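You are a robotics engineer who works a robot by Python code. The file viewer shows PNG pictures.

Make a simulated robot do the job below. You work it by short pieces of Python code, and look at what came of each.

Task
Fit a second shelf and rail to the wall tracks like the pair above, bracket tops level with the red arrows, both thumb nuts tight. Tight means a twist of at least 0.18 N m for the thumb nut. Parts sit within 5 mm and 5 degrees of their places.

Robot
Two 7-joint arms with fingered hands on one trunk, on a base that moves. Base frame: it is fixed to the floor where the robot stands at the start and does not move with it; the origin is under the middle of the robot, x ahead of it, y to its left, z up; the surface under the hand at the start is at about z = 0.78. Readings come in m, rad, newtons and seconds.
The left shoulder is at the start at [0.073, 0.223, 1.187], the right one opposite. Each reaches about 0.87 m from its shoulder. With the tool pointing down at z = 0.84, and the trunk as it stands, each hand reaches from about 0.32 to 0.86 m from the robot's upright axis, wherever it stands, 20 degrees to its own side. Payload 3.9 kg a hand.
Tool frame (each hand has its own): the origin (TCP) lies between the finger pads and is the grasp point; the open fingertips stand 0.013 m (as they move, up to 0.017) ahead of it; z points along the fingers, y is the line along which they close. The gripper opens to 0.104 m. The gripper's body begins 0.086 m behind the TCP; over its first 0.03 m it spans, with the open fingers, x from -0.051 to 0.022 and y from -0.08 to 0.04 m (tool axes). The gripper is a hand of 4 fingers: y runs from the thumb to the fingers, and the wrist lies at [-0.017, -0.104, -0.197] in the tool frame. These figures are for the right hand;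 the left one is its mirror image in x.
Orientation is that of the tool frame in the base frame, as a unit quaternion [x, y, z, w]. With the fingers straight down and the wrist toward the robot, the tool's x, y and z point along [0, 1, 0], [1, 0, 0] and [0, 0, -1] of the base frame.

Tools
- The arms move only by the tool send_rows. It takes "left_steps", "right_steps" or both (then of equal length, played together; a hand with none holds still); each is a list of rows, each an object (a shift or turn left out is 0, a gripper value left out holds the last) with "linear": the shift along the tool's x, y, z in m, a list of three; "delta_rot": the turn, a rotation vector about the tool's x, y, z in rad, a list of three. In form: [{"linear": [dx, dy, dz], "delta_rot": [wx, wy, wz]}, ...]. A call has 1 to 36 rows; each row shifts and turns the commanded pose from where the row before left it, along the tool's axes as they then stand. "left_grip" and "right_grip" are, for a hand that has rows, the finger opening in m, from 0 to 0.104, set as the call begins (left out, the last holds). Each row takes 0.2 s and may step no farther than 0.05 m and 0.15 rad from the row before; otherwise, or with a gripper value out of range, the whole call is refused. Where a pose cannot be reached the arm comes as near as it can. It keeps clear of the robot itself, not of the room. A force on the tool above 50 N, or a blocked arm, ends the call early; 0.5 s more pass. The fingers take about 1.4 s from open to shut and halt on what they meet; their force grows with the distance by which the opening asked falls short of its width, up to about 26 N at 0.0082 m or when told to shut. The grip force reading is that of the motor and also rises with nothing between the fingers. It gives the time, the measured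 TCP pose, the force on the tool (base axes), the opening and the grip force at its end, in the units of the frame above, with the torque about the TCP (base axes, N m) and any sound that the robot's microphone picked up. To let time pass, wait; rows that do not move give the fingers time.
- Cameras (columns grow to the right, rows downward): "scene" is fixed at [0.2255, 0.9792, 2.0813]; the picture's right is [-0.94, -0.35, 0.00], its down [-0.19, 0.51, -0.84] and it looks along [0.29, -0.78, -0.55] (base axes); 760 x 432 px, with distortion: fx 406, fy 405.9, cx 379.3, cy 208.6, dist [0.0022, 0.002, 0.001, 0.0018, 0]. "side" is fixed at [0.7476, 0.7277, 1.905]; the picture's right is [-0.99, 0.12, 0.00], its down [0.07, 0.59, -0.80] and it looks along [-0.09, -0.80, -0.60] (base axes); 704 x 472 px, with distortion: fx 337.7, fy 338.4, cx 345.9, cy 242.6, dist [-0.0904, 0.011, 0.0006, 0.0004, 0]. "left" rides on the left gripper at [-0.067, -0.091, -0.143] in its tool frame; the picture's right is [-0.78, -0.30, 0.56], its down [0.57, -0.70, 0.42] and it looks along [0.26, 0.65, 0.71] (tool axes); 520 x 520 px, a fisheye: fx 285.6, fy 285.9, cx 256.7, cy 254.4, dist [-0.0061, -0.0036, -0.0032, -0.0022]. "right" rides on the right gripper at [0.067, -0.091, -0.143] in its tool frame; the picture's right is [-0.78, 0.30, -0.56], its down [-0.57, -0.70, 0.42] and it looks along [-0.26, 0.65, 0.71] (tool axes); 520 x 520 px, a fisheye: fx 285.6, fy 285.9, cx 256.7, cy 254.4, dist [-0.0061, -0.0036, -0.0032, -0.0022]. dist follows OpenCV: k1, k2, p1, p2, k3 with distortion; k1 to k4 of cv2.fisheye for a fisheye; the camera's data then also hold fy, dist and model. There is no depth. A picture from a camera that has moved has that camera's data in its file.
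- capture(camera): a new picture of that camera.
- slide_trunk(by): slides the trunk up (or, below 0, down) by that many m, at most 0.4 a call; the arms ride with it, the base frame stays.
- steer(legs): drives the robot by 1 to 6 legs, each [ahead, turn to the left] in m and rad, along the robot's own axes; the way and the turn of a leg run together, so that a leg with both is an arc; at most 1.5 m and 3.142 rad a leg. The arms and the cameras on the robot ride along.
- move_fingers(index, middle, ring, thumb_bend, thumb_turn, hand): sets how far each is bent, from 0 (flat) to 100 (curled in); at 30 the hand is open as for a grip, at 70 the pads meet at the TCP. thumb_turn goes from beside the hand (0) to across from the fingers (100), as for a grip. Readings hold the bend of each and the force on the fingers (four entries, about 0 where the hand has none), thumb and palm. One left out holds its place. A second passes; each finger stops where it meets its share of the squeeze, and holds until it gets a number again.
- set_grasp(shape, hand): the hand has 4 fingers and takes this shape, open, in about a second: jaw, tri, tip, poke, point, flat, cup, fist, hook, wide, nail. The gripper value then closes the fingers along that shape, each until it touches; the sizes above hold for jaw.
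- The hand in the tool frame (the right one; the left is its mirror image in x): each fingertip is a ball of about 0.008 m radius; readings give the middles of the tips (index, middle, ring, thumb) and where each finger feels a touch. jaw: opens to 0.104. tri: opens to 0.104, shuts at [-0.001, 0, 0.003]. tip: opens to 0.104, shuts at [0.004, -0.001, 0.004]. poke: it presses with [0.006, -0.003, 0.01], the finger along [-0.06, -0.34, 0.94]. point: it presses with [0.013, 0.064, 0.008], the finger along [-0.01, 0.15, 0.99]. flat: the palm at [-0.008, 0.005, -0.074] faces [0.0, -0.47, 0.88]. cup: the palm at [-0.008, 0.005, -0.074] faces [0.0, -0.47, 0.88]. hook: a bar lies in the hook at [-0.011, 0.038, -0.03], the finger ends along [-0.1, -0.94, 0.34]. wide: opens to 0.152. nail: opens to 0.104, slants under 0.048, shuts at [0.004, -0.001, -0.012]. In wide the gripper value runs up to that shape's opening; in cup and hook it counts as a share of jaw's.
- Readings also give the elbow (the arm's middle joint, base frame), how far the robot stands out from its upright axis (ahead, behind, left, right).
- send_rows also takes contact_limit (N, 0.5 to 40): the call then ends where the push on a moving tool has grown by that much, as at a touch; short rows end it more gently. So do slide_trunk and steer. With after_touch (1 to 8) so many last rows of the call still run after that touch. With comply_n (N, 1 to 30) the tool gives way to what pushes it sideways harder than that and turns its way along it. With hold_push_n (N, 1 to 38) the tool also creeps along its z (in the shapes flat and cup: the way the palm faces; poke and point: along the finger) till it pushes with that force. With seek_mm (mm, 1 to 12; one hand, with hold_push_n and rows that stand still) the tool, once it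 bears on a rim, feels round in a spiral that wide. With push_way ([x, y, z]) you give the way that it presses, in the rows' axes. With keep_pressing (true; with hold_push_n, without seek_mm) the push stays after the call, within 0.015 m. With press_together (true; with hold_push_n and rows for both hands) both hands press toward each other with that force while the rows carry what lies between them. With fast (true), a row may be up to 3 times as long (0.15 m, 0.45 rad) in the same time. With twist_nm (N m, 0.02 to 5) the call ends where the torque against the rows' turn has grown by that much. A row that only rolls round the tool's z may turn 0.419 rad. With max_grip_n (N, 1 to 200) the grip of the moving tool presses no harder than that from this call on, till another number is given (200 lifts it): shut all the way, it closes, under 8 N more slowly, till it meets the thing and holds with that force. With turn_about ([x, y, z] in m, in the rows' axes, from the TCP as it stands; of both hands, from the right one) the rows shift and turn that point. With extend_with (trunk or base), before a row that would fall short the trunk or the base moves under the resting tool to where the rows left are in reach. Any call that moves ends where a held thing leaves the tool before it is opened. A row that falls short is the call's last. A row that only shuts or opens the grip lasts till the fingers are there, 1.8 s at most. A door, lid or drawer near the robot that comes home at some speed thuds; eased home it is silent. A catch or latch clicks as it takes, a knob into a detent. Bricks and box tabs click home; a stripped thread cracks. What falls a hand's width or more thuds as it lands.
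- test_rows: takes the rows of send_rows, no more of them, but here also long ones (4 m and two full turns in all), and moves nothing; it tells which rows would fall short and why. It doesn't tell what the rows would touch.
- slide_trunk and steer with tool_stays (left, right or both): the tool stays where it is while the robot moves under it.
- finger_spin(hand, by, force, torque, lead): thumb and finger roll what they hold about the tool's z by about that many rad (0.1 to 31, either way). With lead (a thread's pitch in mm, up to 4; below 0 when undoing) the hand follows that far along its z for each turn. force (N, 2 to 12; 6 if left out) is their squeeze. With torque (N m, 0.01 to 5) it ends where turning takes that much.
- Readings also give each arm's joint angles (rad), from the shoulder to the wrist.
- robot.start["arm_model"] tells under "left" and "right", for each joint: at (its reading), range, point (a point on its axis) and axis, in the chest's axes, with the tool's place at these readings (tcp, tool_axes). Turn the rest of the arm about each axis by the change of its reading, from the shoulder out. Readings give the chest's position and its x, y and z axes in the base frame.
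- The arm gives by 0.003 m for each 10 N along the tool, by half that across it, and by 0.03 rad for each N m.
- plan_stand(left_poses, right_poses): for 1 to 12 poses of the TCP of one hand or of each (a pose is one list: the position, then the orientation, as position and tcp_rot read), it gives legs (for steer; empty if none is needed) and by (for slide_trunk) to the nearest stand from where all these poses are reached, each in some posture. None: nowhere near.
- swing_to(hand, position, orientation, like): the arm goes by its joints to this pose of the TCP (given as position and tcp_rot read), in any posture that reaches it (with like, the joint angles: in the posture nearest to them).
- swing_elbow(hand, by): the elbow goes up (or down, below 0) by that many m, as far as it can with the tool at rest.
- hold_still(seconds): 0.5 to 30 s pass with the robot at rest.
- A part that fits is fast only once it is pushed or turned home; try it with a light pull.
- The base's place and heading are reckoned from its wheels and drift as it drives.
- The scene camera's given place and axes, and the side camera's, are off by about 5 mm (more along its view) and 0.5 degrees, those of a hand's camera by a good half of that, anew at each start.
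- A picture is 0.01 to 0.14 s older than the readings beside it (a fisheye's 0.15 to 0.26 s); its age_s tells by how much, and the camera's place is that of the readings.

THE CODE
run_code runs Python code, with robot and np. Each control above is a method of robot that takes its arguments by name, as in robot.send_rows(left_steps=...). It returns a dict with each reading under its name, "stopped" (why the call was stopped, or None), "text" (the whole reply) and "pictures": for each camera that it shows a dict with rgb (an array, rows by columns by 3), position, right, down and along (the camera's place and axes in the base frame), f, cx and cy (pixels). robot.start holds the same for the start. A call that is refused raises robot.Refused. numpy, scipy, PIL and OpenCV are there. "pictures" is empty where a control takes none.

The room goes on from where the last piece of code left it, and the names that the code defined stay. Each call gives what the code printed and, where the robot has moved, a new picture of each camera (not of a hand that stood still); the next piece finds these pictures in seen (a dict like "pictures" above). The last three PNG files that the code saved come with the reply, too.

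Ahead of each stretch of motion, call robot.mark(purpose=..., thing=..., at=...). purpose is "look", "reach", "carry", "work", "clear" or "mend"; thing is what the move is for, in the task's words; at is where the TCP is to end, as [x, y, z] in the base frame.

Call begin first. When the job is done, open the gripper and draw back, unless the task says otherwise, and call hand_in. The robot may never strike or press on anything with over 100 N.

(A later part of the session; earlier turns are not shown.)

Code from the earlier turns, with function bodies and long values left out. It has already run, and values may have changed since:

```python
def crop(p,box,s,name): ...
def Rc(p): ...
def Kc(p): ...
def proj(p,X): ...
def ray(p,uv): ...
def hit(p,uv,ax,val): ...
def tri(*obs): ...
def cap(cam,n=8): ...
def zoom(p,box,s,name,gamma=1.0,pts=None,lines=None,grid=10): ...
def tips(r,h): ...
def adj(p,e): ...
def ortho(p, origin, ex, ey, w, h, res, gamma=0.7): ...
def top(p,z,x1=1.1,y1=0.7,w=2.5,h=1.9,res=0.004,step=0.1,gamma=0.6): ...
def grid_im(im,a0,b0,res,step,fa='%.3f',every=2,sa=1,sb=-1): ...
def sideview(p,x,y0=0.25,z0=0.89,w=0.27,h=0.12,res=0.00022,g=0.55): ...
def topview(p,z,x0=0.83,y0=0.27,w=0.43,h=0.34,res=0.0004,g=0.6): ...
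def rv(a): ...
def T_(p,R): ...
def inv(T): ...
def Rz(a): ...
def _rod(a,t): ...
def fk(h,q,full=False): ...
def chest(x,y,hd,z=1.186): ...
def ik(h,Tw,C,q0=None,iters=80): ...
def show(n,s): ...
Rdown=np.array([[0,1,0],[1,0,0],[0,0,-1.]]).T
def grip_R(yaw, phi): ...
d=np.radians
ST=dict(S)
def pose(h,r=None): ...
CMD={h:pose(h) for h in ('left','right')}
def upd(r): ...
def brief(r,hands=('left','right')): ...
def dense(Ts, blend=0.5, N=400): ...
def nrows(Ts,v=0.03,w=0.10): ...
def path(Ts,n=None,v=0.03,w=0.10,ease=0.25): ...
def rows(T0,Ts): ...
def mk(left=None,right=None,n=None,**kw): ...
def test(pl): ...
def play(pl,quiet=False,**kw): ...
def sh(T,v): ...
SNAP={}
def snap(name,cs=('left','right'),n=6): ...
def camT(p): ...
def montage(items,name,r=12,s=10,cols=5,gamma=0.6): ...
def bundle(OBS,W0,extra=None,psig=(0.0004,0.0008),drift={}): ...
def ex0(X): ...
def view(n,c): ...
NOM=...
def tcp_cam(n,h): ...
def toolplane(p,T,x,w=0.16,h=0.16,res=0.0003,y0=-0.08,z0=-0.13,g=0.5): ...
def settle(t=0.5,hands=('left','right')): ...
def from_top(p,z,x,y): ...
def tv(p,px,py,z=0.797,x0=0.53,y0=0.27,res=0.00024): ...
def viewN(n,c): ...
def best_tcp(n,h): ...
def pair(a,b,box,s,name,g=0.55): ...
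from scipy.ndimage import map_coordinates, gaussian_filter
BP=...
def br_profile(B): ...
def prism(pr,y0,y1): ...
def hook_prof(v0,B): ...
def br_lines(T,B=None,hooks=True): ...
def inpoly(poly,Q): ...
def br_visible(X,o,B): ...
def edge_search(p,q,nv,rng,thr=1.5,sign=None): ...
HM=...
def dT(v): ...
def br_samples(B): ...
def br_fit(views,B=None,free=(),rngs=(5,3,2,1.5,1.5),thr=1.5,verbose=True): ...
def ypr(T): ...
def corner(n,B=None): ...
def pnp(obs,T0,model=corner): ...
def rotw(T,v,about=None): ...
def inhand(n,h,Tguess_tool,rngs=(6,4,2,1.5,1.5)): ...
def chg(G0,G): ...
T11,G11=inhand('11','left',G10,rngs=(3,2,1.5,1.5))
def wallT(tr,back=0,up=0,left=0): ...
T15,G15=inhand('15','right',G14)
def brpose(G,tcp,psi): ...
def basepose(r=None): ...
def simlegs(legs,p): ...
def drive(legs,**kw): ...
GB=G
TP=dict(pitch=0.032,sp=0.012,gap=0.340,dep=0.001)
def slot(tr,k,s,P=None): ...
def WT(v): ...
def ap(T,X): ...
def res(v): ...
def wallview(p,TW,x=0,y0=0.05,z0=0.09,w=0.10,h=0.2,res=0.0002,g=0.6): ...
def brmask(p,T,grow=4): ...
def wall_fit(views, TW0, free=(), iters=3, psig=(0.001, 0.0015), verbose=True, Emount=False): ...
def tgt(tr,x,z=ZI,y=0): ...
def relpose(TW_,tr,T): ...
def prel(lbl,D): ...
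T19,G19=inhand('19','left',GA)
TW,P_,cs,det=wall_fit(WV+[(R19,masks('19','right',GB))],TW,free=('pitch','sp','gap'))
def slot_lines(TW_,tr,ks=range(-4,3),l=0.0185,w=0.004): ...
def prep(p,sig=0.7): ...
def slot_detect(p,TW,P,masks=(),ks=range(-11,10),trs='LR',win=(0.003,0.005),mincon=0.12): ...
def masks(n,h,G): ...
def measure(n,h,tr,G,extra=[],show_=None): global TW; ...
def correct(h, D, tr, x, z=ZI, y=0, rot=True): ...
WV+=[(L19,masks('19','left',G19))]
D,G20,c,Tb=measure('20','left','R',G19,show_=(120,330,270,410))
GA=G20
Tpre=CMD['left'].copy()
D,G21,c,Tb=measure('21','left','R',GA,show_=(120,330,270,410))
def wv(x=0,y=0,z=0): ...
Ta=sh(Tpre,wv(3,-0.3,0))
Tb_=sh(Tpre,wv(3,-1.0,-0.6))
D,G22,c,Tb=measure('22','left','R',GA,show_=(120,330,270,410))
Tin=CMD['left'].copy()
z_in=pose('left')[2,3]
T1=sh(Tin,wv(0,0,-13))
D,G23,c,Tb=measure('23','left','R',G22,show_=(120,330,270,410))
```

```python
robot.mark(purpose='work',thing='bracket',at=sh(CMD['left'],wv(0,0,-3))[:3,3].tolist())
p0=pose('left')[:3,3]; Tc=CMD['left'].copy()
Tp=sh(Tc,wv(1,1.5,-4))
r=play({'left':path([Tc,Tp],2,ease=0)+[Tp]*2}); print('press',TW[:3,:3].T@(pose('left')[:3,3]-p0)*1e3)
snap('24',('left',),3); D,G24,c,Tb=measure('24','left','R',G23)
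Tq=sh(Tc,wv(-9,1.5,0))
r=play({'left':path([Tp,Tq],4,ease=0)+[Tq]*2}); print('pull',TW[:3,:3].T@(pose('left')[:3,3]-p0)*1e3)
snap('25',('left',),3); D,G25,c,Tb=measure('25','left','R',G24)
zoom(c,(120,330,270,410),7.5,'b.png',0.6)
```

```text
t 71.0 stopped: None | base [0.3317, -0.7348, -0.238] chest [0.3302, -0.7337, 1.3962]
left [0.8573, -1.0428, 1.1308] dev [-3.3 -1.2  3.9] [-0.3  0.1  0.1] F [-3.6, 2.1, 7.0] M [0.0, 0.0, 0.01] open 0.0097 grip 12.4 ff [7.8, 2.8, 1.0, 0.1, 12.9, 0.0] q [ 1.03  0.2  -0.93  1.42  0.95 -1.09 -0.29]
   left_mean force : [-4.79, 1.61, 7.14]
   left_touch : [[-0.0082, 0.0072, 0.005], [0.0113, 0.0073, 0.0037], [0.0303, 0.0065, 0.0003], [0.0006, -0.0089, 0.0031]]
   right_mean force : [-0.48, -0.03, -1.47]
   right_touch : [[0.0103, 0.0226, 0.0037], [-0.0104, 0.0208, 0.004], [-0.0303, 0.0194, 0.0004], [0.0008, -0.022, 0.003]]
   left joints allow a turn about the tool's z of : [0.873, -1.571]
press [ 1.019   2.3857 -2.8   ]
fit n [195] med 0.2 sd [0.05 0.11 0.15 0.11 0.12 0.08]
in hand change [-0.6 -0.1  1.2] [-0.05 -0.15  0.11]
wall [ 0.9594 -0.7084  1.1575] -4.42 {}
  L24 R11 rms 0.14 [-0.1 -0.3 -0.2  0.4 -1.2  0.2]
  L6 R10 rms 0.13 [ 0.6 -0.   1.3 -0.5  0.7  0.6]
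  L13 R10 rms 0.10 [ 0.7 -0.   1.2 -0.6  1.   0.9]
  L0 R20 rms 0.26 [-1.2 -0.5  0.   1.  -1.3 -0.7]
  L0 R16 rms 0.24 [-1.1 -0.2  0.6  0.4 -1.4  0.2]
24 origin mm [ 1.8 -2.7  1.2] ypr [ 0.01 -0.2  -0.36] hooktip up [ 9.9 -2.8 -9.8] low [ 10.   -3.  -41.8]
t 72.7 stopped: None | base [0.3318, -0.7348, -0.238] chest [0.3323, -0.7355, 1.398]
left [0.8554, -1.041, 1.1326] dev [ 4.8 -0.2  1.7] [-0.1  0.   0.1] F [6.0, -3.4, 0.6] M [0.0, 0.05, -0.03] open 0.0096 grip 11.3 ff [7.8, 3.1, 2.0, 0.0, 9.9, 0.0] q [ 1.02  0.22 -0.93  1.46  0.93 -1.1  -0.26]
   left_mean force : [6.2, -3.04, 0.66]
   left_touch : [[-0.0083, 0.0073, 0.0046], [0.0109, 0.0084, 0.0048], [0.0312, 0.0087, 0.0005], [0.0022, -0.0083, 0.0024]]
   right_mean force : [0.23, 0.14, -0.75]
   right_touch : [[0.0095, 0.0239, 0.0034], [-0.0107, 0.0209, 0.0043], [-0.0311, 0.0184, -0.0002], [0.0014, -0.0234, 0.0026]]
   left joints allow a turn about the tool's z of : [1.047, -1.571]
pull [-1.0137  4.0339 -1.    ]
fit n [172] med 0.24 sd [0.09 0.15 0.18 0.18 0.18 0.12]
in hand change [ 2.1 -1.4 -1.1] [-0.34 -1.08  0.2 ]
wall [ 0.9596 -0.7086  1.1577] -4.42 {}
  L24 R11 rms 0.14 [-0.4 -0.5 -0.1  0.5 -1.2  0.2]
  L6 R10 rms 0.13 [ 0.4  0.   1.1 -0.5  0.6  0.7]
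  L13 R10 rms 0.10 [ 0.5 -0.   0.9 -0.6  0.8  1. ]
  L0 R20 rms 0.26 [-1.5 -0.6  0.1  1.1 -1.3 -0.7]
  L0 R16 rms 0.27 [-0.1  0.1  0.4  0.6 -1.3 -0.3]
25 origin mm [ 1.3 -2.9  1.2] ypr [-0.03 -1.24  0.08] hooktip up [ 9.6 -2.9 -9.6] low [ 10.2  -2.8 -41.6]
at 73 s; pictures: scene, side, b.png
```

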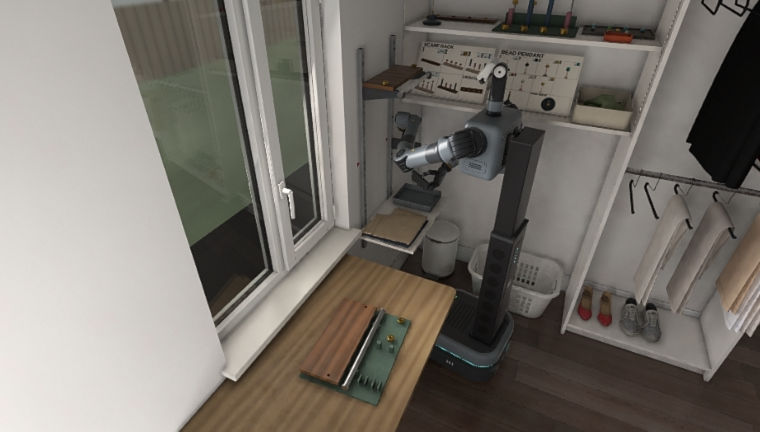

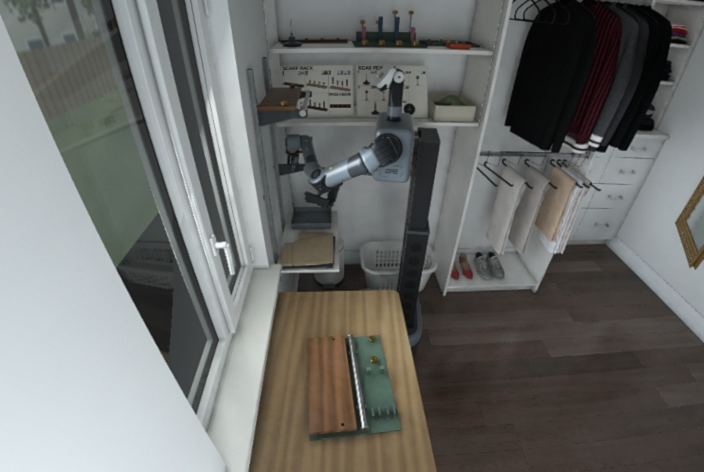

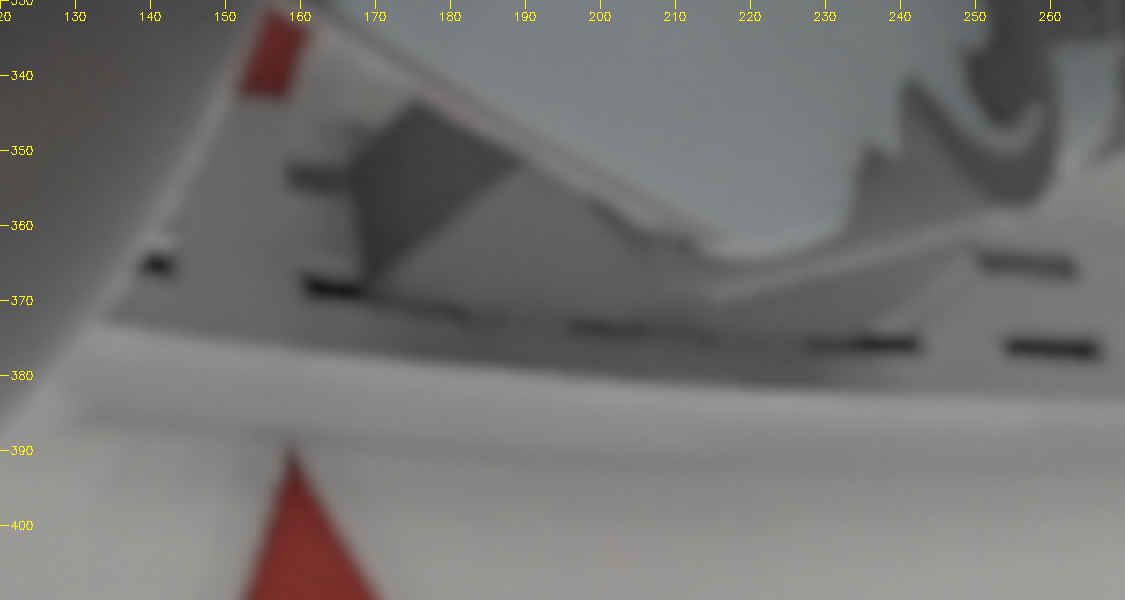

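```python
def WP(p,R): return TW@T_(p,R)
Tn=sh(CMD['left'],wv(4.5,-1.5,1.5))
lookL=WP([-0.11,0.10,0.085],Rdown@rv([d(-20),0,0]))
print((inv(TW)@lookL)[:3,:3])
upL=sh(Tn,wv(-12,0,75))
Cn=T_(ST['chest position'],np.array(ST['chest axes']).T)
show('look',ik('left',lookL,Cn))
way=tgt('L',-0.13,-0.10,-0.05)@T_([0,0,0],Rz(d(-15)))@inv(GB)
endR=tgt('L',-0.024)@inv(GB)
show('R',ik('right',endR,Cn))
n=34
pl={'left':path([Tn,upL,lookL],24)+[lookL]*10,'right':[CMD['right'].copy()]*12+path([CMD['right'],way,endR],22)}
Csave=CMD['left'].copy(); t=test(pl)
for i in range(0,n,3):
    a=inv(TW)@pl['left'][i]; b=inv(TW)@pl['right'][i]
    print(i,'L',a[:3,3].round(3),'Lwr',ap(a,[.017,-.104,-.197]).round(3),'| R',b[:3,3].round(3),'Rwr',ap(b,[-.017,-.104,-.197]).round(3),'Rcam',ap(b,[.067,-.091,-.143]).round(3),'hook',(b@GB)[:3,3].round(3))
```

```text
[[-0.      0.9397  0.342 ]
 [ 1.      0.      0.    ]
 [ 0.      0.342  -0.9397]]
look err 0.0173 m 0.0 q [ 0.03  0.13 -0.16  2.51 -0.2  -1.61  0.29] el [ 0.5  -0.51  1.11] wr [ 0.7  -0.57  1.38]
R err 0.0 m 0.46 q [ 0.42  0.21 -0.57  1.88  1.11 -1.38  2.54] el [ 0.48 -1.04  1.15] wr [ 0.79 -0.9   1.25]
test: 34 rows left hand would fall short: row 22, 23 (row 22: the arm would meet the robot's body; short by 0.009 m and 0.035 rad; another posture of the arm reaches the last pose; with extend_with the robot looks for a place from which the rows are in reach)
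left fingertips at the last pose, as now bent (base frame): [[0.87, -0.61, 1.243], [0.872, -0.591, 1.244], [0.873, -0.571, 1.248], [0.844, -0.597, 1.236]]
right fingertips at the last pose, as now bent (base frame): [[0.843, -0.706, 1.117], [0.824, -0.702, 1.12], [0.803, -0.701, 1.124], [0.84, -0.706, 1.174]]
0 L [-0.079 -0.341 -0.023] Lwr [-0.102 -0.233  0.171] | R [-0.22  -0.263 -0.181] Rwr [-0.361 -0.395 -0.069] Rcam [-0.266 -0.416 -0.094] hook [-0.136 -0.317 -0.16 ]
3 L [-0.085 -0.341  0.014] Lwr [-0.107 -0.233  0.208] | R [-0.22  -0.263 -0.181] Rwr [-0.361 -0.395 -0.069] Rcam [-0.266 -0.416 -0.094] hook [-0.136 -0.317 -0.16 ]
6 L [-0.093 -0.293  0.054] Lwr [-0.135 -0.182  0.242] | R [-0.22  -0.263 -0.181] Rwr [-0.361 -0.395 -0.069] Rcam [-0.266 -0.416 -0.094] hook [-0.136 -0.317 -0.16 ]
9 L [-0.096 -0.209  0.06 ] Lwr [-0.175 -0.101  0.239] | R [-0.22  -0.263 -0.181] Rwr [-0.361 -0.395 -0.069] Rcam [-0.266 -0.416 -0.094] hook [-0.136 -0.317 -0.16 ]
12 L [-0.1   -0.125  0.067] Lwr [-0.211 -0.03   0.236] | R [-0.22  -0.261 -0.181] Rwr [-0.361 -0.393 -0.069] Rcam [-0.266 -0.414 -0.094] hook [-0.136 -0.315 -0.159]
15 L [-0.104 -0.04   0.074] Lwr [-0.242  0.031  0.234] | R [-0.221 -0.231 -0.174] Rwr [-0.355 -0.371 -0.062] Rcam [-0.259 -0.387 -0.087] hook [-0.134 -0.281 -0.152]
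18 L [-0.107  0.041  0.08 ] Lwr [-0.265  0.083  0.234] | R [-0.223 -0.17  -0.158] Rwr [-0.342 -0.324 -0.049] Rcam [-0.245 -0.329 -0.072] hook [-0.132 -0.21  -0.136]
21 L [-0.11   0.091  0.084] Lwr [-0.274  0.112  0.234] | R [-0.225 -0.104 -0.142] Rwr [-0.327 -0.272 -0.034] Rcam [-0.229 -0.266 -0.057] hook [-0.13  -0.133 -0.119]
24 L [-0.11   0.1    0.085] Lwr [-0.275  0.117  0.235] | R [-0.212 -0.046 -0.113] Rwr [-0.291 -0.226 -0.007] Rcam [-0.195 -0.207 -0.028] hook [-0.115 -0.062 -0.088]
27 L [-0.11   0.1    0.085] Lwr [-0.275  0.117  0.235] | R [-0.173 -0.02  -0.066] Rwr [-0.228 -0.209  0.04 ] Rcam [-0.135 -0.178  0.018] hook [-0.074 -0.024 -0.042]
30 L [-0.11   0.1    0.085] Lwr [-0.275  0.117  0.235] | R [-0.135 -0.012 -0.026] Rwr [-0.173 -0.205  0.08 ] Rcam [-0.083 -0.165  0.058] hook [-0.036 -0.006 -0.002]
33 L [-0.11   0.1    0.085] Lwr [-0.275  0.117  0.235] | R [-0.123 -0.009 -0.013] Rwr [-0.154 -0.203  0.093] Rcam [-0.066 -0.16   0.071] hook [-0.024  0.     0.011]
at 73 s; pictures: scene, side
```

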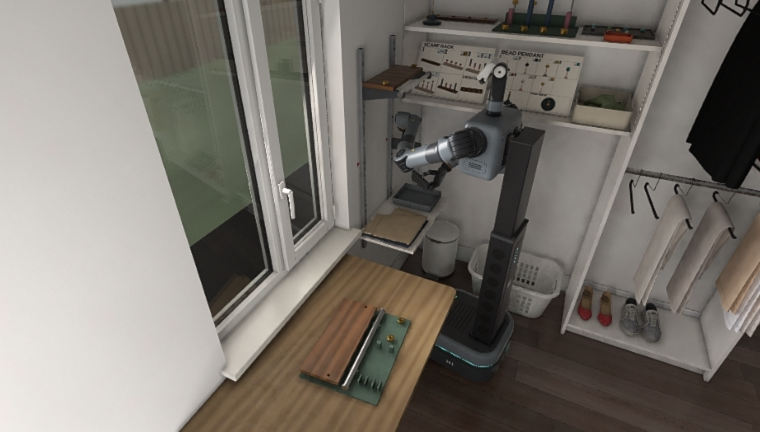

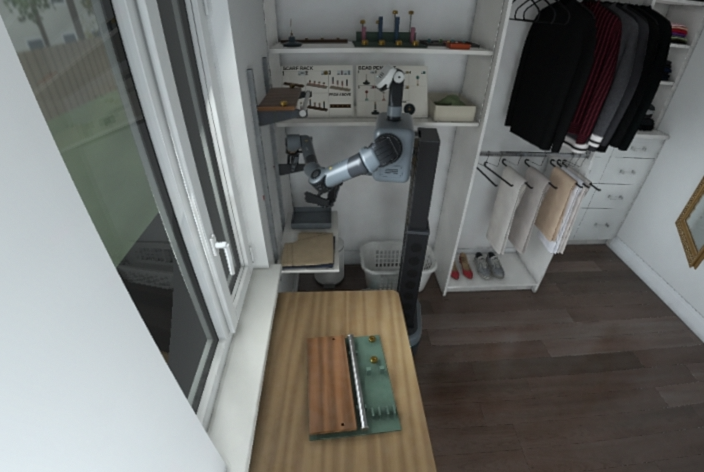

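```python
def camat(h,T):
    p=dict(SNAP['20']['left'] if h=='left' else SNAP['19']['right']); C=T@NOM[h]; p['position']=C[:3,3]; p['right'],p['down'],p['along']=C[:3,:3].T; return p
for yaw,tilt,p in [(0,5,[-0.085,0.10,0.06]),(-15,5,[-0.085,0.09,0.06]),(-15,15,[-0.08,0.09,0.06]),(-25,10,[-0.08,0.085,0.06]),(-10,10,[-0.08,0.095,0.04]),(-15,10,[-0.08,0.10,0.04])]:
    T=WP(p,Rz(d(yaw))@Rdown@rv([d(-tilt),0,0])); s=ik('left',T,Cn); c=camat('left',T)
    print(yaw,tilt,p,'m',s['margin'],s['q'].round(2),'cam',ap(inv(TW),c['position']).round(3),'px',proj(c,ap(TW,[[0,0,0.01],[0,0,-0.05],[-0.11,0,0.02],[-0.2,0,0]])).round().tolist())
```

```text
0 5 [-0.085, 0.1, 0.06] m 0.07 [ 0.19  1.08 -0.24  2.45  0.58 -1.55  1.03] cam [-0.188  0.033  0.195] px [[352.0, 195.0], [371.0, 231.0], [424.0, 276.0], [494.0, 394.0]]
-15 5 [-0.085, 0.09, 0.06] m 0.08 [ 0.14  1.15 -0.16  2.44  0.76 -1.36  0.8 ] cam [-0.202  0.052  0.195] px [[313.0, 205.0], [337.0, 238.0], [397.0, 257.0], [495.0, 344.0]]
-15 15 [-0.08, 0.09, 0.06] m 0.05 [ 0.02  0.73 -0.09  2.47  0.42 -1.39  0.53] cam [-0.218  0.058  0.175] px [[328.0, 223.0], [353.0, 259.0], [408.0, 267.0], [512.0, 355.0]]
-25 10 [-0.08, 0.085, 0.06] m 0.09 [ 0.06  0.99 -0.06  2.43  0.77 -1.28  0.51] cam [-0.212  0.073  0.185] px [[300.0, 225.0], [327.0, 257.0], [389.0, 255.0], [501.0, 319.0]]
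-10 10 [-0.08, 0.095, 0.04] m 0.09 [ 0.05  0.77 -0.15  2.43  0.4  -1.46  0.65] cam [-0.204  0.049  0.165] px [[326.0, 196.0], [351.0, 235.0], [410.0, 250.0], [515.0, 359.0]]
-15 10 [-0.08, 0.1, 0.04] m 0.09 [ 0.02  0.85 -0.1   2.43  0.53 -1.37  0.59] cam [-0.208  0.065  0.165] px [[319.0, 194.0], [345.0, 232.0], [408.0, 236.0], [521.0, 328.0]]
at 73 s; pictures: none, as the robot has not moved
```

```python
lookL=WP([-0.08,0.095,0.045],Rz(d(-10))@Rdown@rv([d(-8),0,0]))
robot.mark(purpose='clear',thing='bracket',at=upL[:3,3].tolist())
r=play({'left':[Tn]*3},left_grip=0.045)
pl={'left':path([Tn,upL,lookL],24)+[lookL]*10,'right':[CMD['right'].copy()]*12+path([CMD['right'],way,endR],22)}
t=test(pl)
if 'every row is in reach' in t['text'] and r['left_opening']>0.03:
    robot.mark(purpose='carry',thing='second bracket',at=endR[:3,3].tolist())
    r=play(pl); r=settle(0.6)
    L26,R26=snap('26')
    zoom(L26,(270,140,470,340),5.5,'a.png',0.6,grid=10)
    zoom(R26,(40,150,200,350),5.5,'b.png',0.6,grid=10)
```

```text
t 73.8 stopped: None | base [0.3317, -0.7348, -0.238] chest [0.3297, -0.7353, 1.3967]
left [0.8538, -1.0436, 1.1332] dev [-1.2 -1.   0.8] [ 0.  -0.2  0.2] F [-0.5, -0.2, -0.4] M [0.0, -0.01, 0.01] open 0.0347 grip 0.0 ff [0.0, 0.0, 0.0, 0.0, 0.0, 0.1] q [ 1.03  0.21 -0.93  1.45  0.94 -1.1  -0.27]
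   left_mean force : [0.36, 0.08, 0.0]
   right_mean force : [0.26, -0.17, -1.44]
   right_touch : [[0.0096, 0.023, 0.0041], [-0.0109, 0.0204, 0.0045], [-0.0319, 0.0195, -0.0006], [0.0006, -0.0231, 0.0024]]
   left joints allow a turn about the tool's z of : [1.047, -1.571]
test: 34 rows every row is in reach
left fingertips at the last pose, as now bent (base frame): [[0.913, -0.624, 1.203], [0.918, -0.604, 1.203], [0.922, -0.584, 1.207], [0.859, -0.599, 1.196]]
right fingertips at the last pose, as now bent (base frame): [[0.843, -0.706, 1.117], [0.824, -0.702, 1.12], [0.803, -0.701, 1.124], [0.84, -0.706, 1.174]]
t 81.2 stopped: None | base [0.3317, -0.7348, -0.238] chest [0.3297, -0.7348, 1.3962]
left [0.8874, -0.6091, 1.2017] dev [ 0.3 -1.4 -1. ] [0.3 0.2 0.1] F [0.6, 0.4, -0.2] M [0.03, 0.02, -0.02] open 0.0436 grip 0.0 ff [0.0, 0.0, 0.0, 0.1, 0.1, 0.1] q [ 0.1   0.84 -0.16  2.42  0.48 -1.49  0.69]
right [0.8371, -0.7088, 1.1466] dev [ 0.5 -0.7  1.8] [0.2 0.3 0.1] F [0.6, 0.6, -0.7] M [-0.01, 0.05, 0.02] open 0.039 grip 12.0 ff [5.9, 4.6, 1.4, 0.1, 10.3, 0.1] q [ 0.42  0.21 -0.57  1.88  1.11 -1.38  2.55]
   right_touch : [[0.0098, 0.0225, 0.004], [-0.0112, 0.0201, 0.0041], [-0.031, 0.0186, -0.0002], [0.0007, -0.0228, 0.0031]]
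   left joints allow a turn about the tool's z of : [4.014, -0.873]
   right joints allow a turn about the tool's z of : [0.873, -6.283]
settled t 81.8 {'left': ([0.14, 0.0, -0.06], [-0.01, -0.02, 0.02], 0.0436, [0.1, 0.0, 0.0, 0.0, 0.0, 0.0]), 'right': ([-0.08, -0.11, -1.24], [-0.02, 0.01, -0.01], 0.0395, [5.6, 5.0, 1.1, 0.0, 10.2, 0.0])}
at 82 s; pictures: scene, right, left, side, a.png, b.png
```

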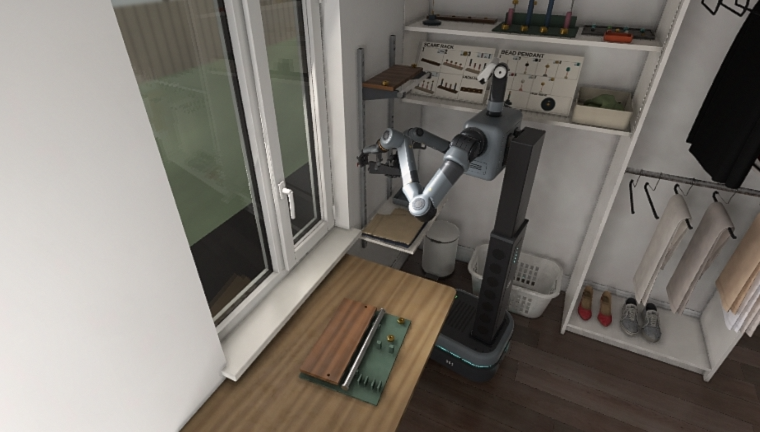

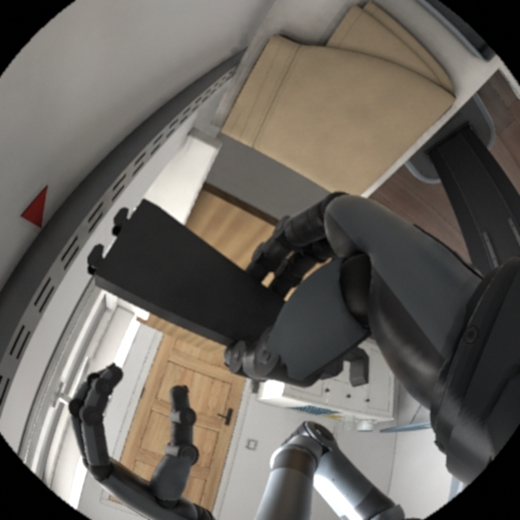

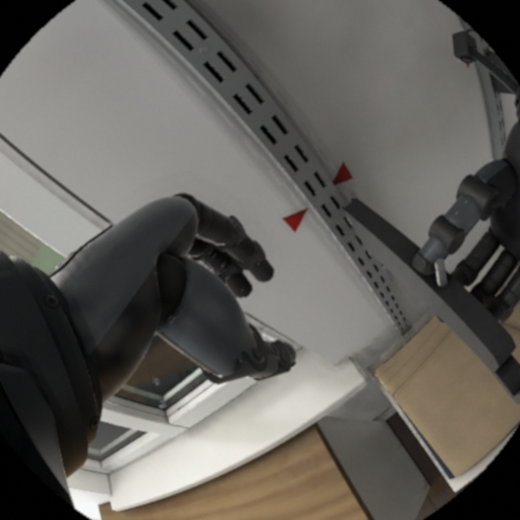

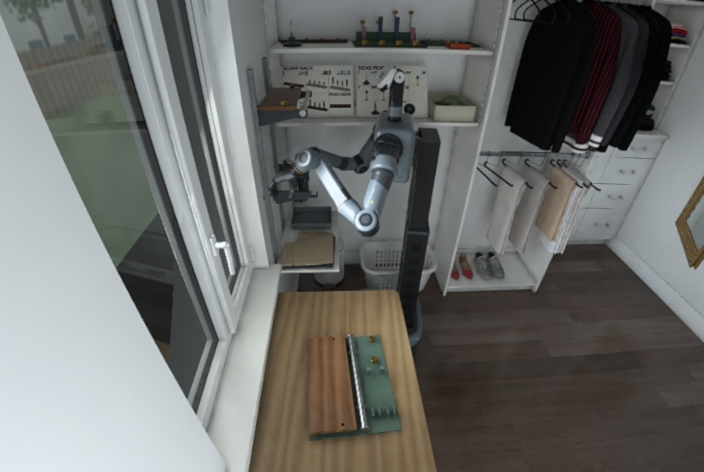

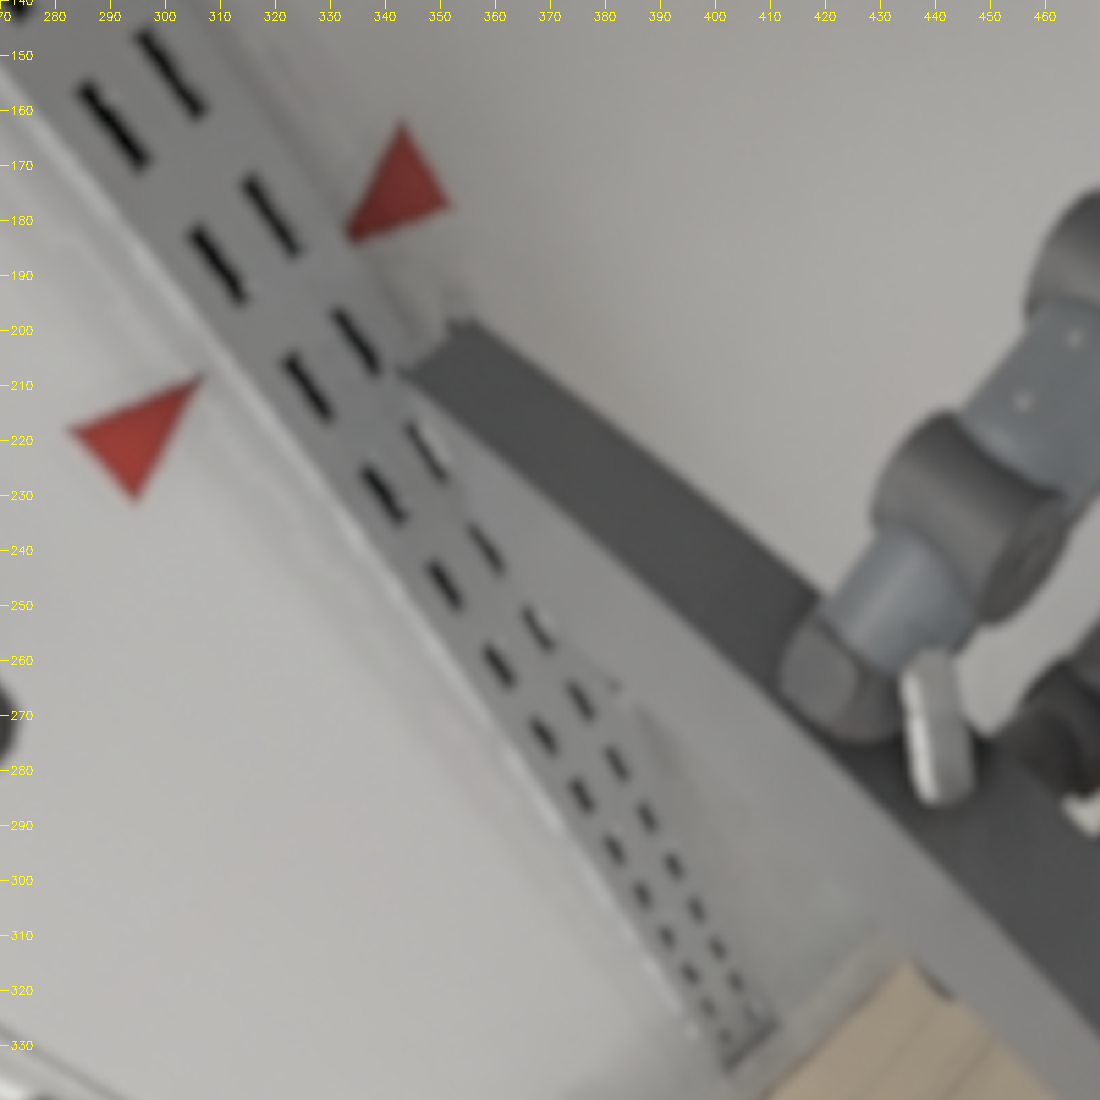

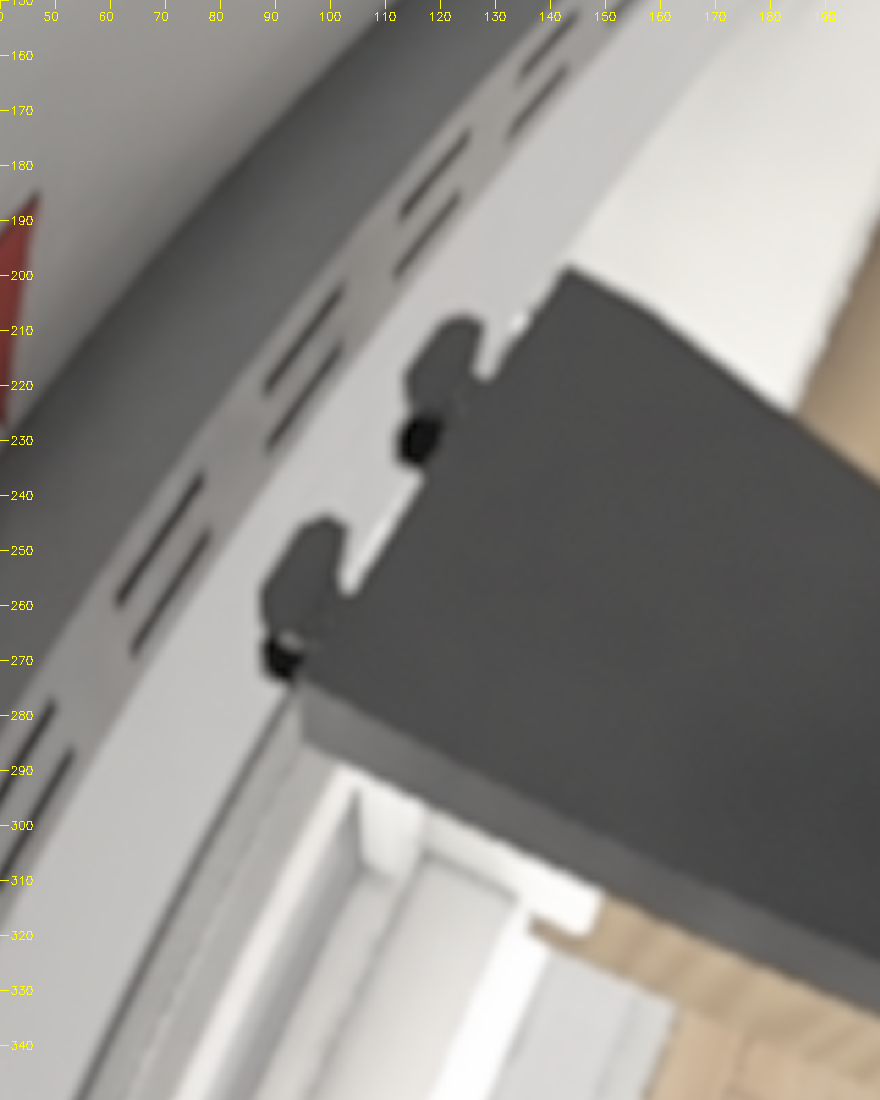

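```python
TP.update(pitch=0.032)
thumbmask=[(408,262),(418,245),(427,215),(455,185),(470,165),(520,120),(520,345),(490,325),(465,290),(448,292),(432,290),(420,277)]
def measure2(n,G,showit=True):
    global TW
    Lp,Rp=view(n,'left'),view(n,'right')
    T,G2=inhand(n,'right',G,rngs=(6,4,2,1.5,1.5)); chg(G,G2)
    TW_,P_,cs,det=wall_fit(WV+[(Lp,[HM['left'],brmask(Lp,T,2)]),(Rp,masks(n,'right',G2))],TW,iters=2,free=('gap','sp'),verbose=False); TP.update(P_); TW=TW_
    cl,cr=cs[-2],cs[-1]; print('slots',[len(x) for x in det[-2:]],TW[:3,3],TP)
    Tr=camT(cr)@inv(camT(Rp))@T; prel('right only',relpose(TW,'L',Tr))
    dl=ap(TW,[0,0,0])
    tm=np.array(thumbmask)+(proj(cl,ap(Tr,[-0.11,0,0.01]))[0]-[440,273])
    Ts,_=br_fit([dict(p=cl,T=Tr,gid='a',mask=[HM['left'],tm])],rngs=(5,3,2,1.5,1.5)); Tl=Ts['a']; prel('left only',relpose(TW,'L',Tl))
    Ts,_=br_fit([dict(p=cl,T=Tl,gid='a',mask=[HM['left'],tm]),dict(p=cr,T=Tl,gid='a',mask=[HM['right']])],rngs=(5,3,2,1.5,1.5)); Tj=Ts['a']; D=relpose(TW,'L',Tj); prel('joint',D)
    if showit:
        zoom(cl,(300,170,420,290),9,'a.png',0.6,lines=br_lines(Tj)+slot_lines(TW,'L'))
        zoom(cr,(50,170,170,300),8,'b.png',0.6,lines=br_lines(Tj)+slot_lines(TW,'L'))
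    return D,G2,cl,cr,Tj
D,G26,cl,cr,Tj=measure2('26',GB)
zoom(cl,(330,170,520,400),5,'c.png',0.6,lines=br_lines(Tj))
```

```text
fit n [177] med 0.24 sd [0.14 0.2  0.11 0.23 0.1  0.19]
in hand change [ 0.  -0.4 -0.2] [-0.06  0.38  0.2 ]
slots [23, 19] [ 0.961  -0.7078  1.1576] {'pitch': 0.032, 'sp': np.float64(0.011982394606014054), 'gap': np.float64(0.34007452673318744), 'dep': 0.001}
right only origin mm [-23.1  -3.3   8.6] ypr [-0.45  0.59  0.27] hooktip up [-15.2  -3.3  -2.4] low [-15.5  -3.2 -34.4]
fit n [132] med 0.26 sd [0.11 0.17 0.54 0.18 0.46 0.13]
left only origin mm [-26.3  -9.2  12.5] ypr [-1.52 -4.22  2.65] hooktip up [-17.5  -8.9   2.1] low [-15.1  -7.5 -29.8]
fit n [139, 66] med 0.26 sd [0.08 0.05 0.09 0.12 0.06 0.03]
joint origin mm [-26.2  -9.7  12.1] ypr [-1.87 -3.73  1.76] hooktip up [-17.5  -9.7   1.6] low [-15.4  -8.8 -30.3]
at 82 s; pictures: a.png, b.png, c.png
```

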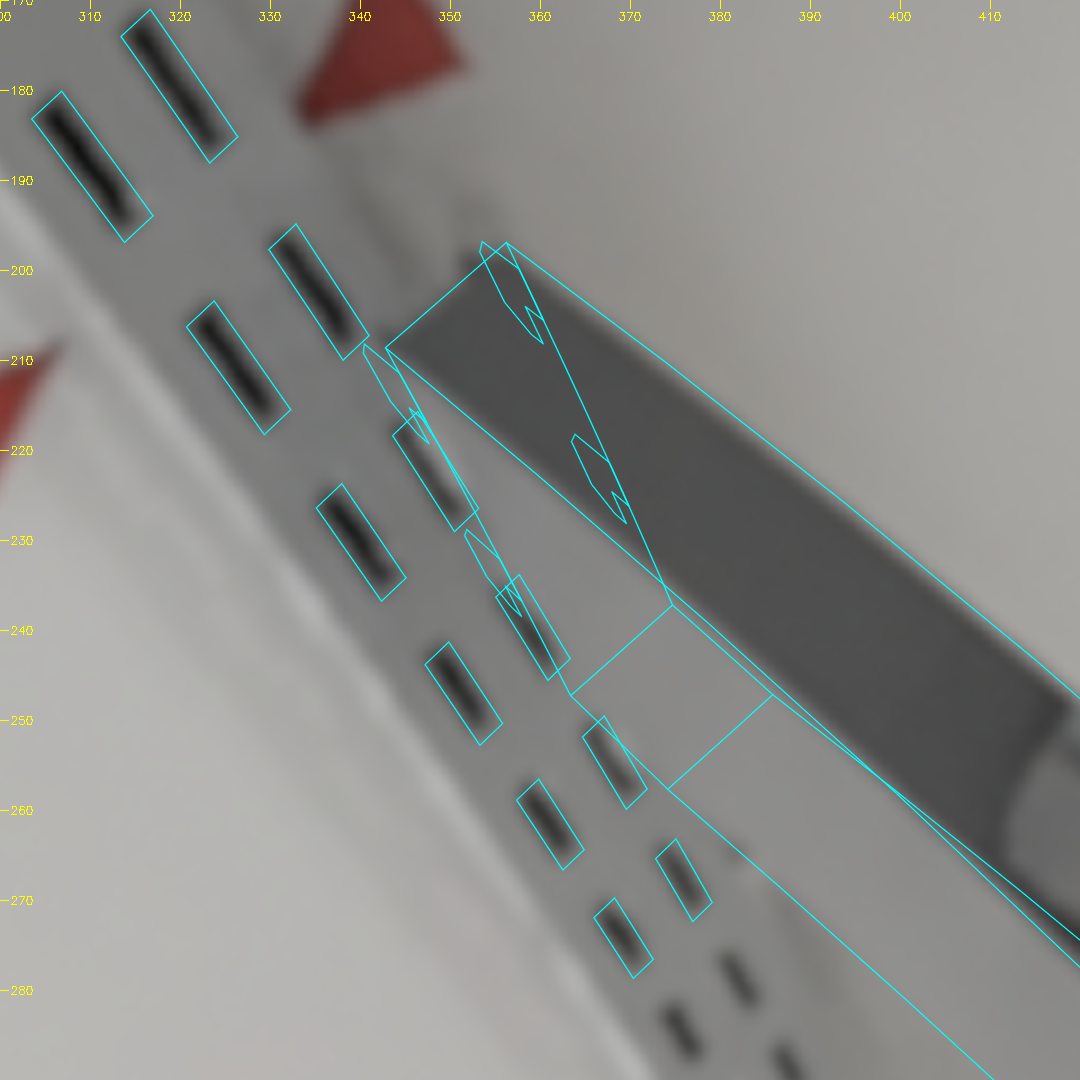

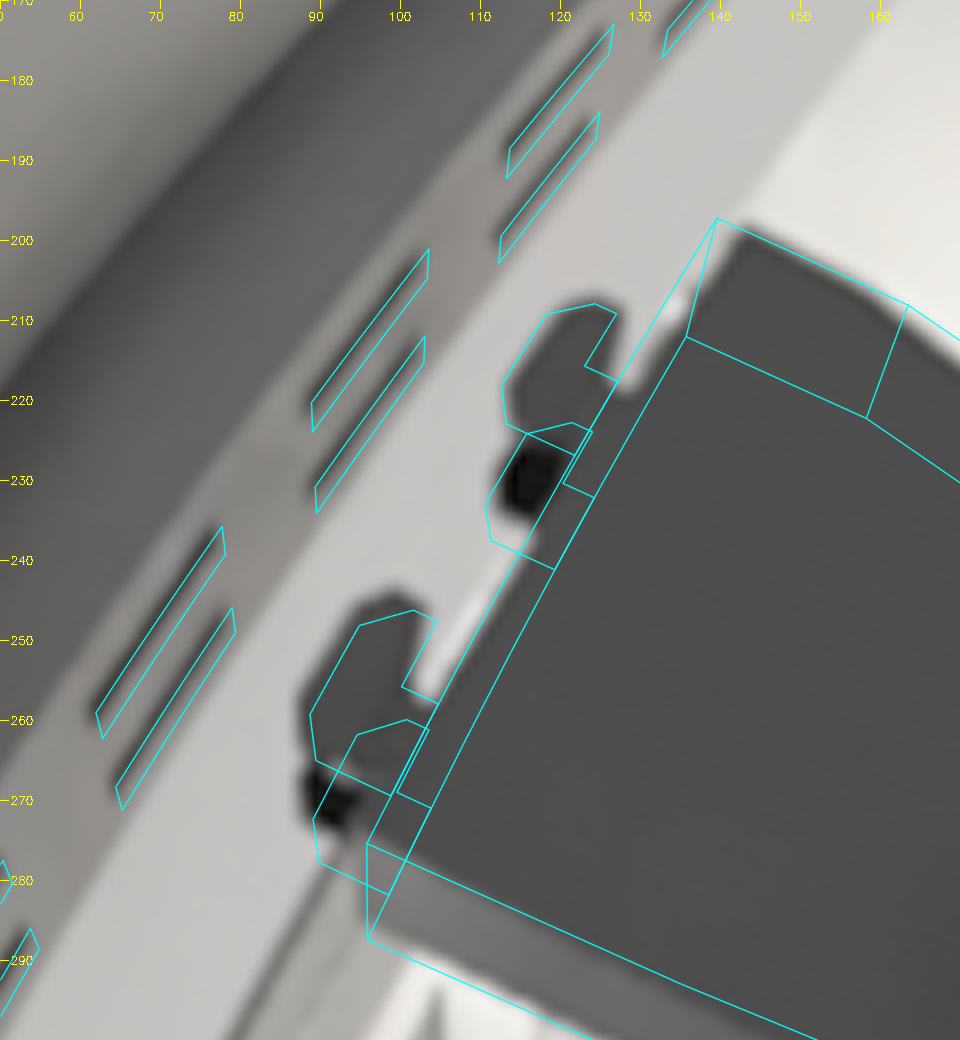

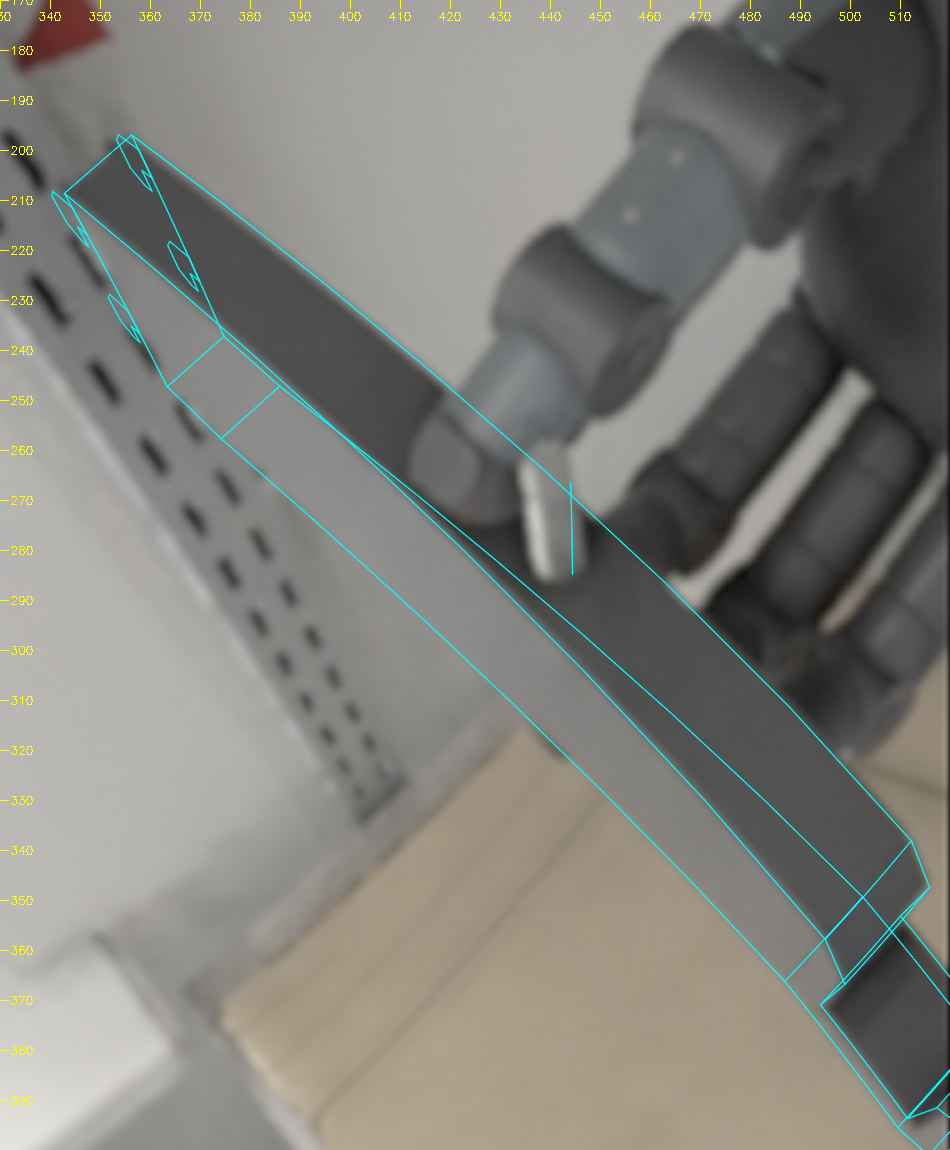

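```python
GAM=2.2
def prep(p,sig=0.6):
    k='_g%.1f'%GAM
    if k not in p:
        im=255*(np.clip(p.get('rgbf',p['rgb']).astype(np.float32),0,255)/255)**GAM
        p[k]=[gaussian_filter(im[...,c],sig) for c in range(3)]
    return p[k]
def edge_search(p,q,nv,rng,thr=1.5,sign=None):
    g=prep(p); s=np.arange(-rng-1,rng+1.01,0.25); Q=q[:,None]+nv[:,None]*s[None,:,None]; tv_=np.c_[-nv[:,1],nv[:,0]]
    Pf=np.mean([np.stack([map_coordinates(c,[Q[...,1]+k*tv_[:,1:2],Q[...,0]+k*tv_[:,0:1]],order=3,mode='nearest',prefilter=False) for c in g],-1) for k in(-.8,0,.8)],0)
    G=(Pf[:,2:]-Pf[:,:-2])*2; s=s[1:-1]
    Gm=np.linalg.norm(G,axis=2)/np.sqrt(3); lum=np.clip(Pf[:,1:-1].mean(2),1,None); Gd=Gm/GAM*(lum/255)**(1/GAM-1)
    if sign is not None: Gm=Gm*(G.sum(2)*np.asarray(sign).reshape(-1,1)>0)
    pk=np.zeros_like(Gm); m=(Gm[:,1:-1]>Gm[:,:-2])&(Gm[:,1:-1]>=Gm[:,2:]); pk[:,1:-1]=Gd[:,1:-1]*m
    sc_=np.sqrt(pk)*np.exp(-0.5*(s/(0.8*rng))**2); i=np.clip(sc_.argmax(1),1,len(s)-2); j=np.arange(len(i))
    a,b,c=Gm[j,i-1],Gm[j,i],Gm[j,i+1]; off=s[i]+0.25*np.clip(0.5*(a-c)/np.minimum(a-2*b+c,-1e-9),-1,1)
    return off,(pk[j,i]>thr)&(np.abs(off)<=rng)
L10v,L19v,R15v,R26v=view('11','left'),view('19','left'),view('15','right'),view('26','right')
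for GAM in (1.0,2.2):
    for nm,p,T,h in (('L11',L10v,T11,'left'),('L19',L19v,T19,'left'),('R15',R15v,T15,'right'),('R26',R26v,tcp_cam('26','right')@G26,'right')):
        Ts,B2=br_fit([dict(p=p,T=T,gid='a',mask=[HM[h]])],free=('w','h','hb','nd','n0','n1','u1','flat'),rngs=(2.5,2,1.5),verbose=False)
        print(GAM,nm,{k:round(B2[k]*1e3,1) for k in ('w','h','hb','nd','n0','n1','u1','flat')},'dist',round(np.linalg.norm(Ts['a'][:3,3]-p['position'])*1e3,1))
# edge profile across a strong edge
q=np.array([[385.,220.]]); nv=np.array([[0.6,-0.8]]); s=np.arange(-5,5.1,0.5)
print(np.round(map_coordinates(SNAP['26']['left']['rgbf'].mean(2),[q[0,1]+s*nv[0,1],q[0,0]+s*nv[0,0]],order=3)))
```

```text
1.0 L11 {'w': np.float64(15.7), 'h': np.float64(63.2), 'hb': np.float64(29.5), 'nd': np.float64(21.8), 'n0': np.float64(173.9), 'n1': np.float64(195.8), 'u1': np.float64(167.8), 'flat': np.float64(17.8)} dist 222.5
1.0 L19 {'w': np.float64(15.2), 'h': np.float64(63.2), 'hb': np.float64(29.6), 'nd': np.float64(22.0), 'n0': np.float64(173.5), 'n1': np.float64(195.7), 'u1': np.float64(167.2), 'flat': np.float64(11.7)} dist 223.6
1.0 R15 {'w': np.float64(15.1), 'h': np.float64(63.9), 'hb': np.float64(29.7), 'nd': np.float64(22.0), 'n0': np.float64(173.3), 'n1': np.float64(195.6), 'u1': np.float64(167.6), 'flat': np.float64(13.3)} dist 168.8
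1.0 R26 {'w': np.float64(15.2), 'h': np.float64(63.3), 'hb': np.float64(29.3), 'nd': np.float64(21.9), 'n0': np.float64(173.3), 'n1': np.float64(195.6), 'u1': np.float64(167.1), 'flat': np.float64(11.8)} dist 169.6
2.2 L11 {'w': np.float64(15.3), 'h': np.float64(63.3), 'hb': np.float64(29.9), 'nd': np.float64(21.7), 'n0': np.float64(174.2), 'n1': np.float64(195.4), 'u1': np.float64(167.8), 'flat': np.float64(13.2)} dist 222.5
2.2 L19 {'w': np.float64(15.7), 'h': np.float64(62.9), 'hb': np.float64(29.7), 'nd': np.float64(22.1), 'n0': np.float64(173.3), 'n1': np.float64(195.5), 'u1': np.float64(167.1), 'flat': np.float64(16.2)} dist 223.2
2.2 R15 {'w': np.float64(16.0), 'h': np.float64(64.0), 'hb': np.float64(29.7), 'nd': np.float64(22.4), 'n0': np.float64(173.4), 'n1': np.float64(195.7), 'u1': np.float64(167.6), 'flat': np.float64(11.0)} dist 169.7
2.2 R26 {'w': np.float64(15.4), 'h': np.float64(63.1), 'hb': np.float64(29.7), 'nd': np.float64(21.7), 'n0': np.float64(173.3), 'n1': np.float64(195.0), 'u1': np.float64(166.9), 'flat': np.float64(11.8)} dist 168.2
[ 36.  36.  36.  36.  36.  35.  35.  36.  39.  48.  60.  74.  87.  96. 101. 103. 104. 104. 104. 105. 105.]
at 82 s; pictures: none, as the robot has not moved
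```

```python
GAM=2.2
BP.update(w=0.0156,h=0.0633,hb=0.0297,nd=0.022,n0=0.1735,n1=0.1955,u1=0.1673,flat=0.012)
TP.update(sp=0.012,gap=0.340)
for n,G in (('21',G21),('22',G22),('23',G23),('24',G24)):
    p=view(n,'left'); Ts,_=br_fit([dict(p=p,T=tcp_cam(n,'left')@G,gid='a',mask=[HM['left']])],rngs=(2.5,2,1.5),verbose=False); T=Ts['a']
    TW_,P_,cs,det=wall_fit(WV+[(p,masks(n,'left',G))],TW,iters=2,verbose=False)
    c=cs[-1]; D=relpose(TW_,'R',camT(c)@inv(camT(p))@T); o=relpose(TW_,'R',camT(c))[:3,3]
    x0=-0.008 if n=='21' else 0
    k=(x0-o[0])/(D[0,3]-o[0]); print(n,(D[:3,3]*1e3).round(1),ypr(D),'scale',round(k,4),'then',((o+k*(D[:3,3]-o))*1e3).round(1))
zoom(view('26','right'),(80,190,380,400),3.8,'a.png',0.5,lines=br_lines(tcp_cam('26','right')@G26),grid=20)
zoom(view('26','left'),(420,240,520,410),6.5,'b.png',0.5,grid=10)
zoom(view('26','left'),(330,185,400,270),13,'c.png',0.8,grid=10)
```

```text
21 [-7.1  0.4 12.4] [0.56 0.19 0.49] scale 0.9947 then [-8.   0.9 12.9]
22 [ 1.3 -1.5 11.4] [-0.22  0.23  0.13] scale 0.9923 then [ 0.  -0.8 12.2]
23 [ 1.4 -2.3  0.1] [ 0.26  0.14 -0.01] scale 0.992 then [ 0.  -1.6  1. ]
24 [ 1.  -2.2  1. ] [-0.11  0.08 -0.03] scale 0.9945 then [ 0.  -1.7  1.6]
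at 82 s; pictures: a.png, b.png, c.png
```

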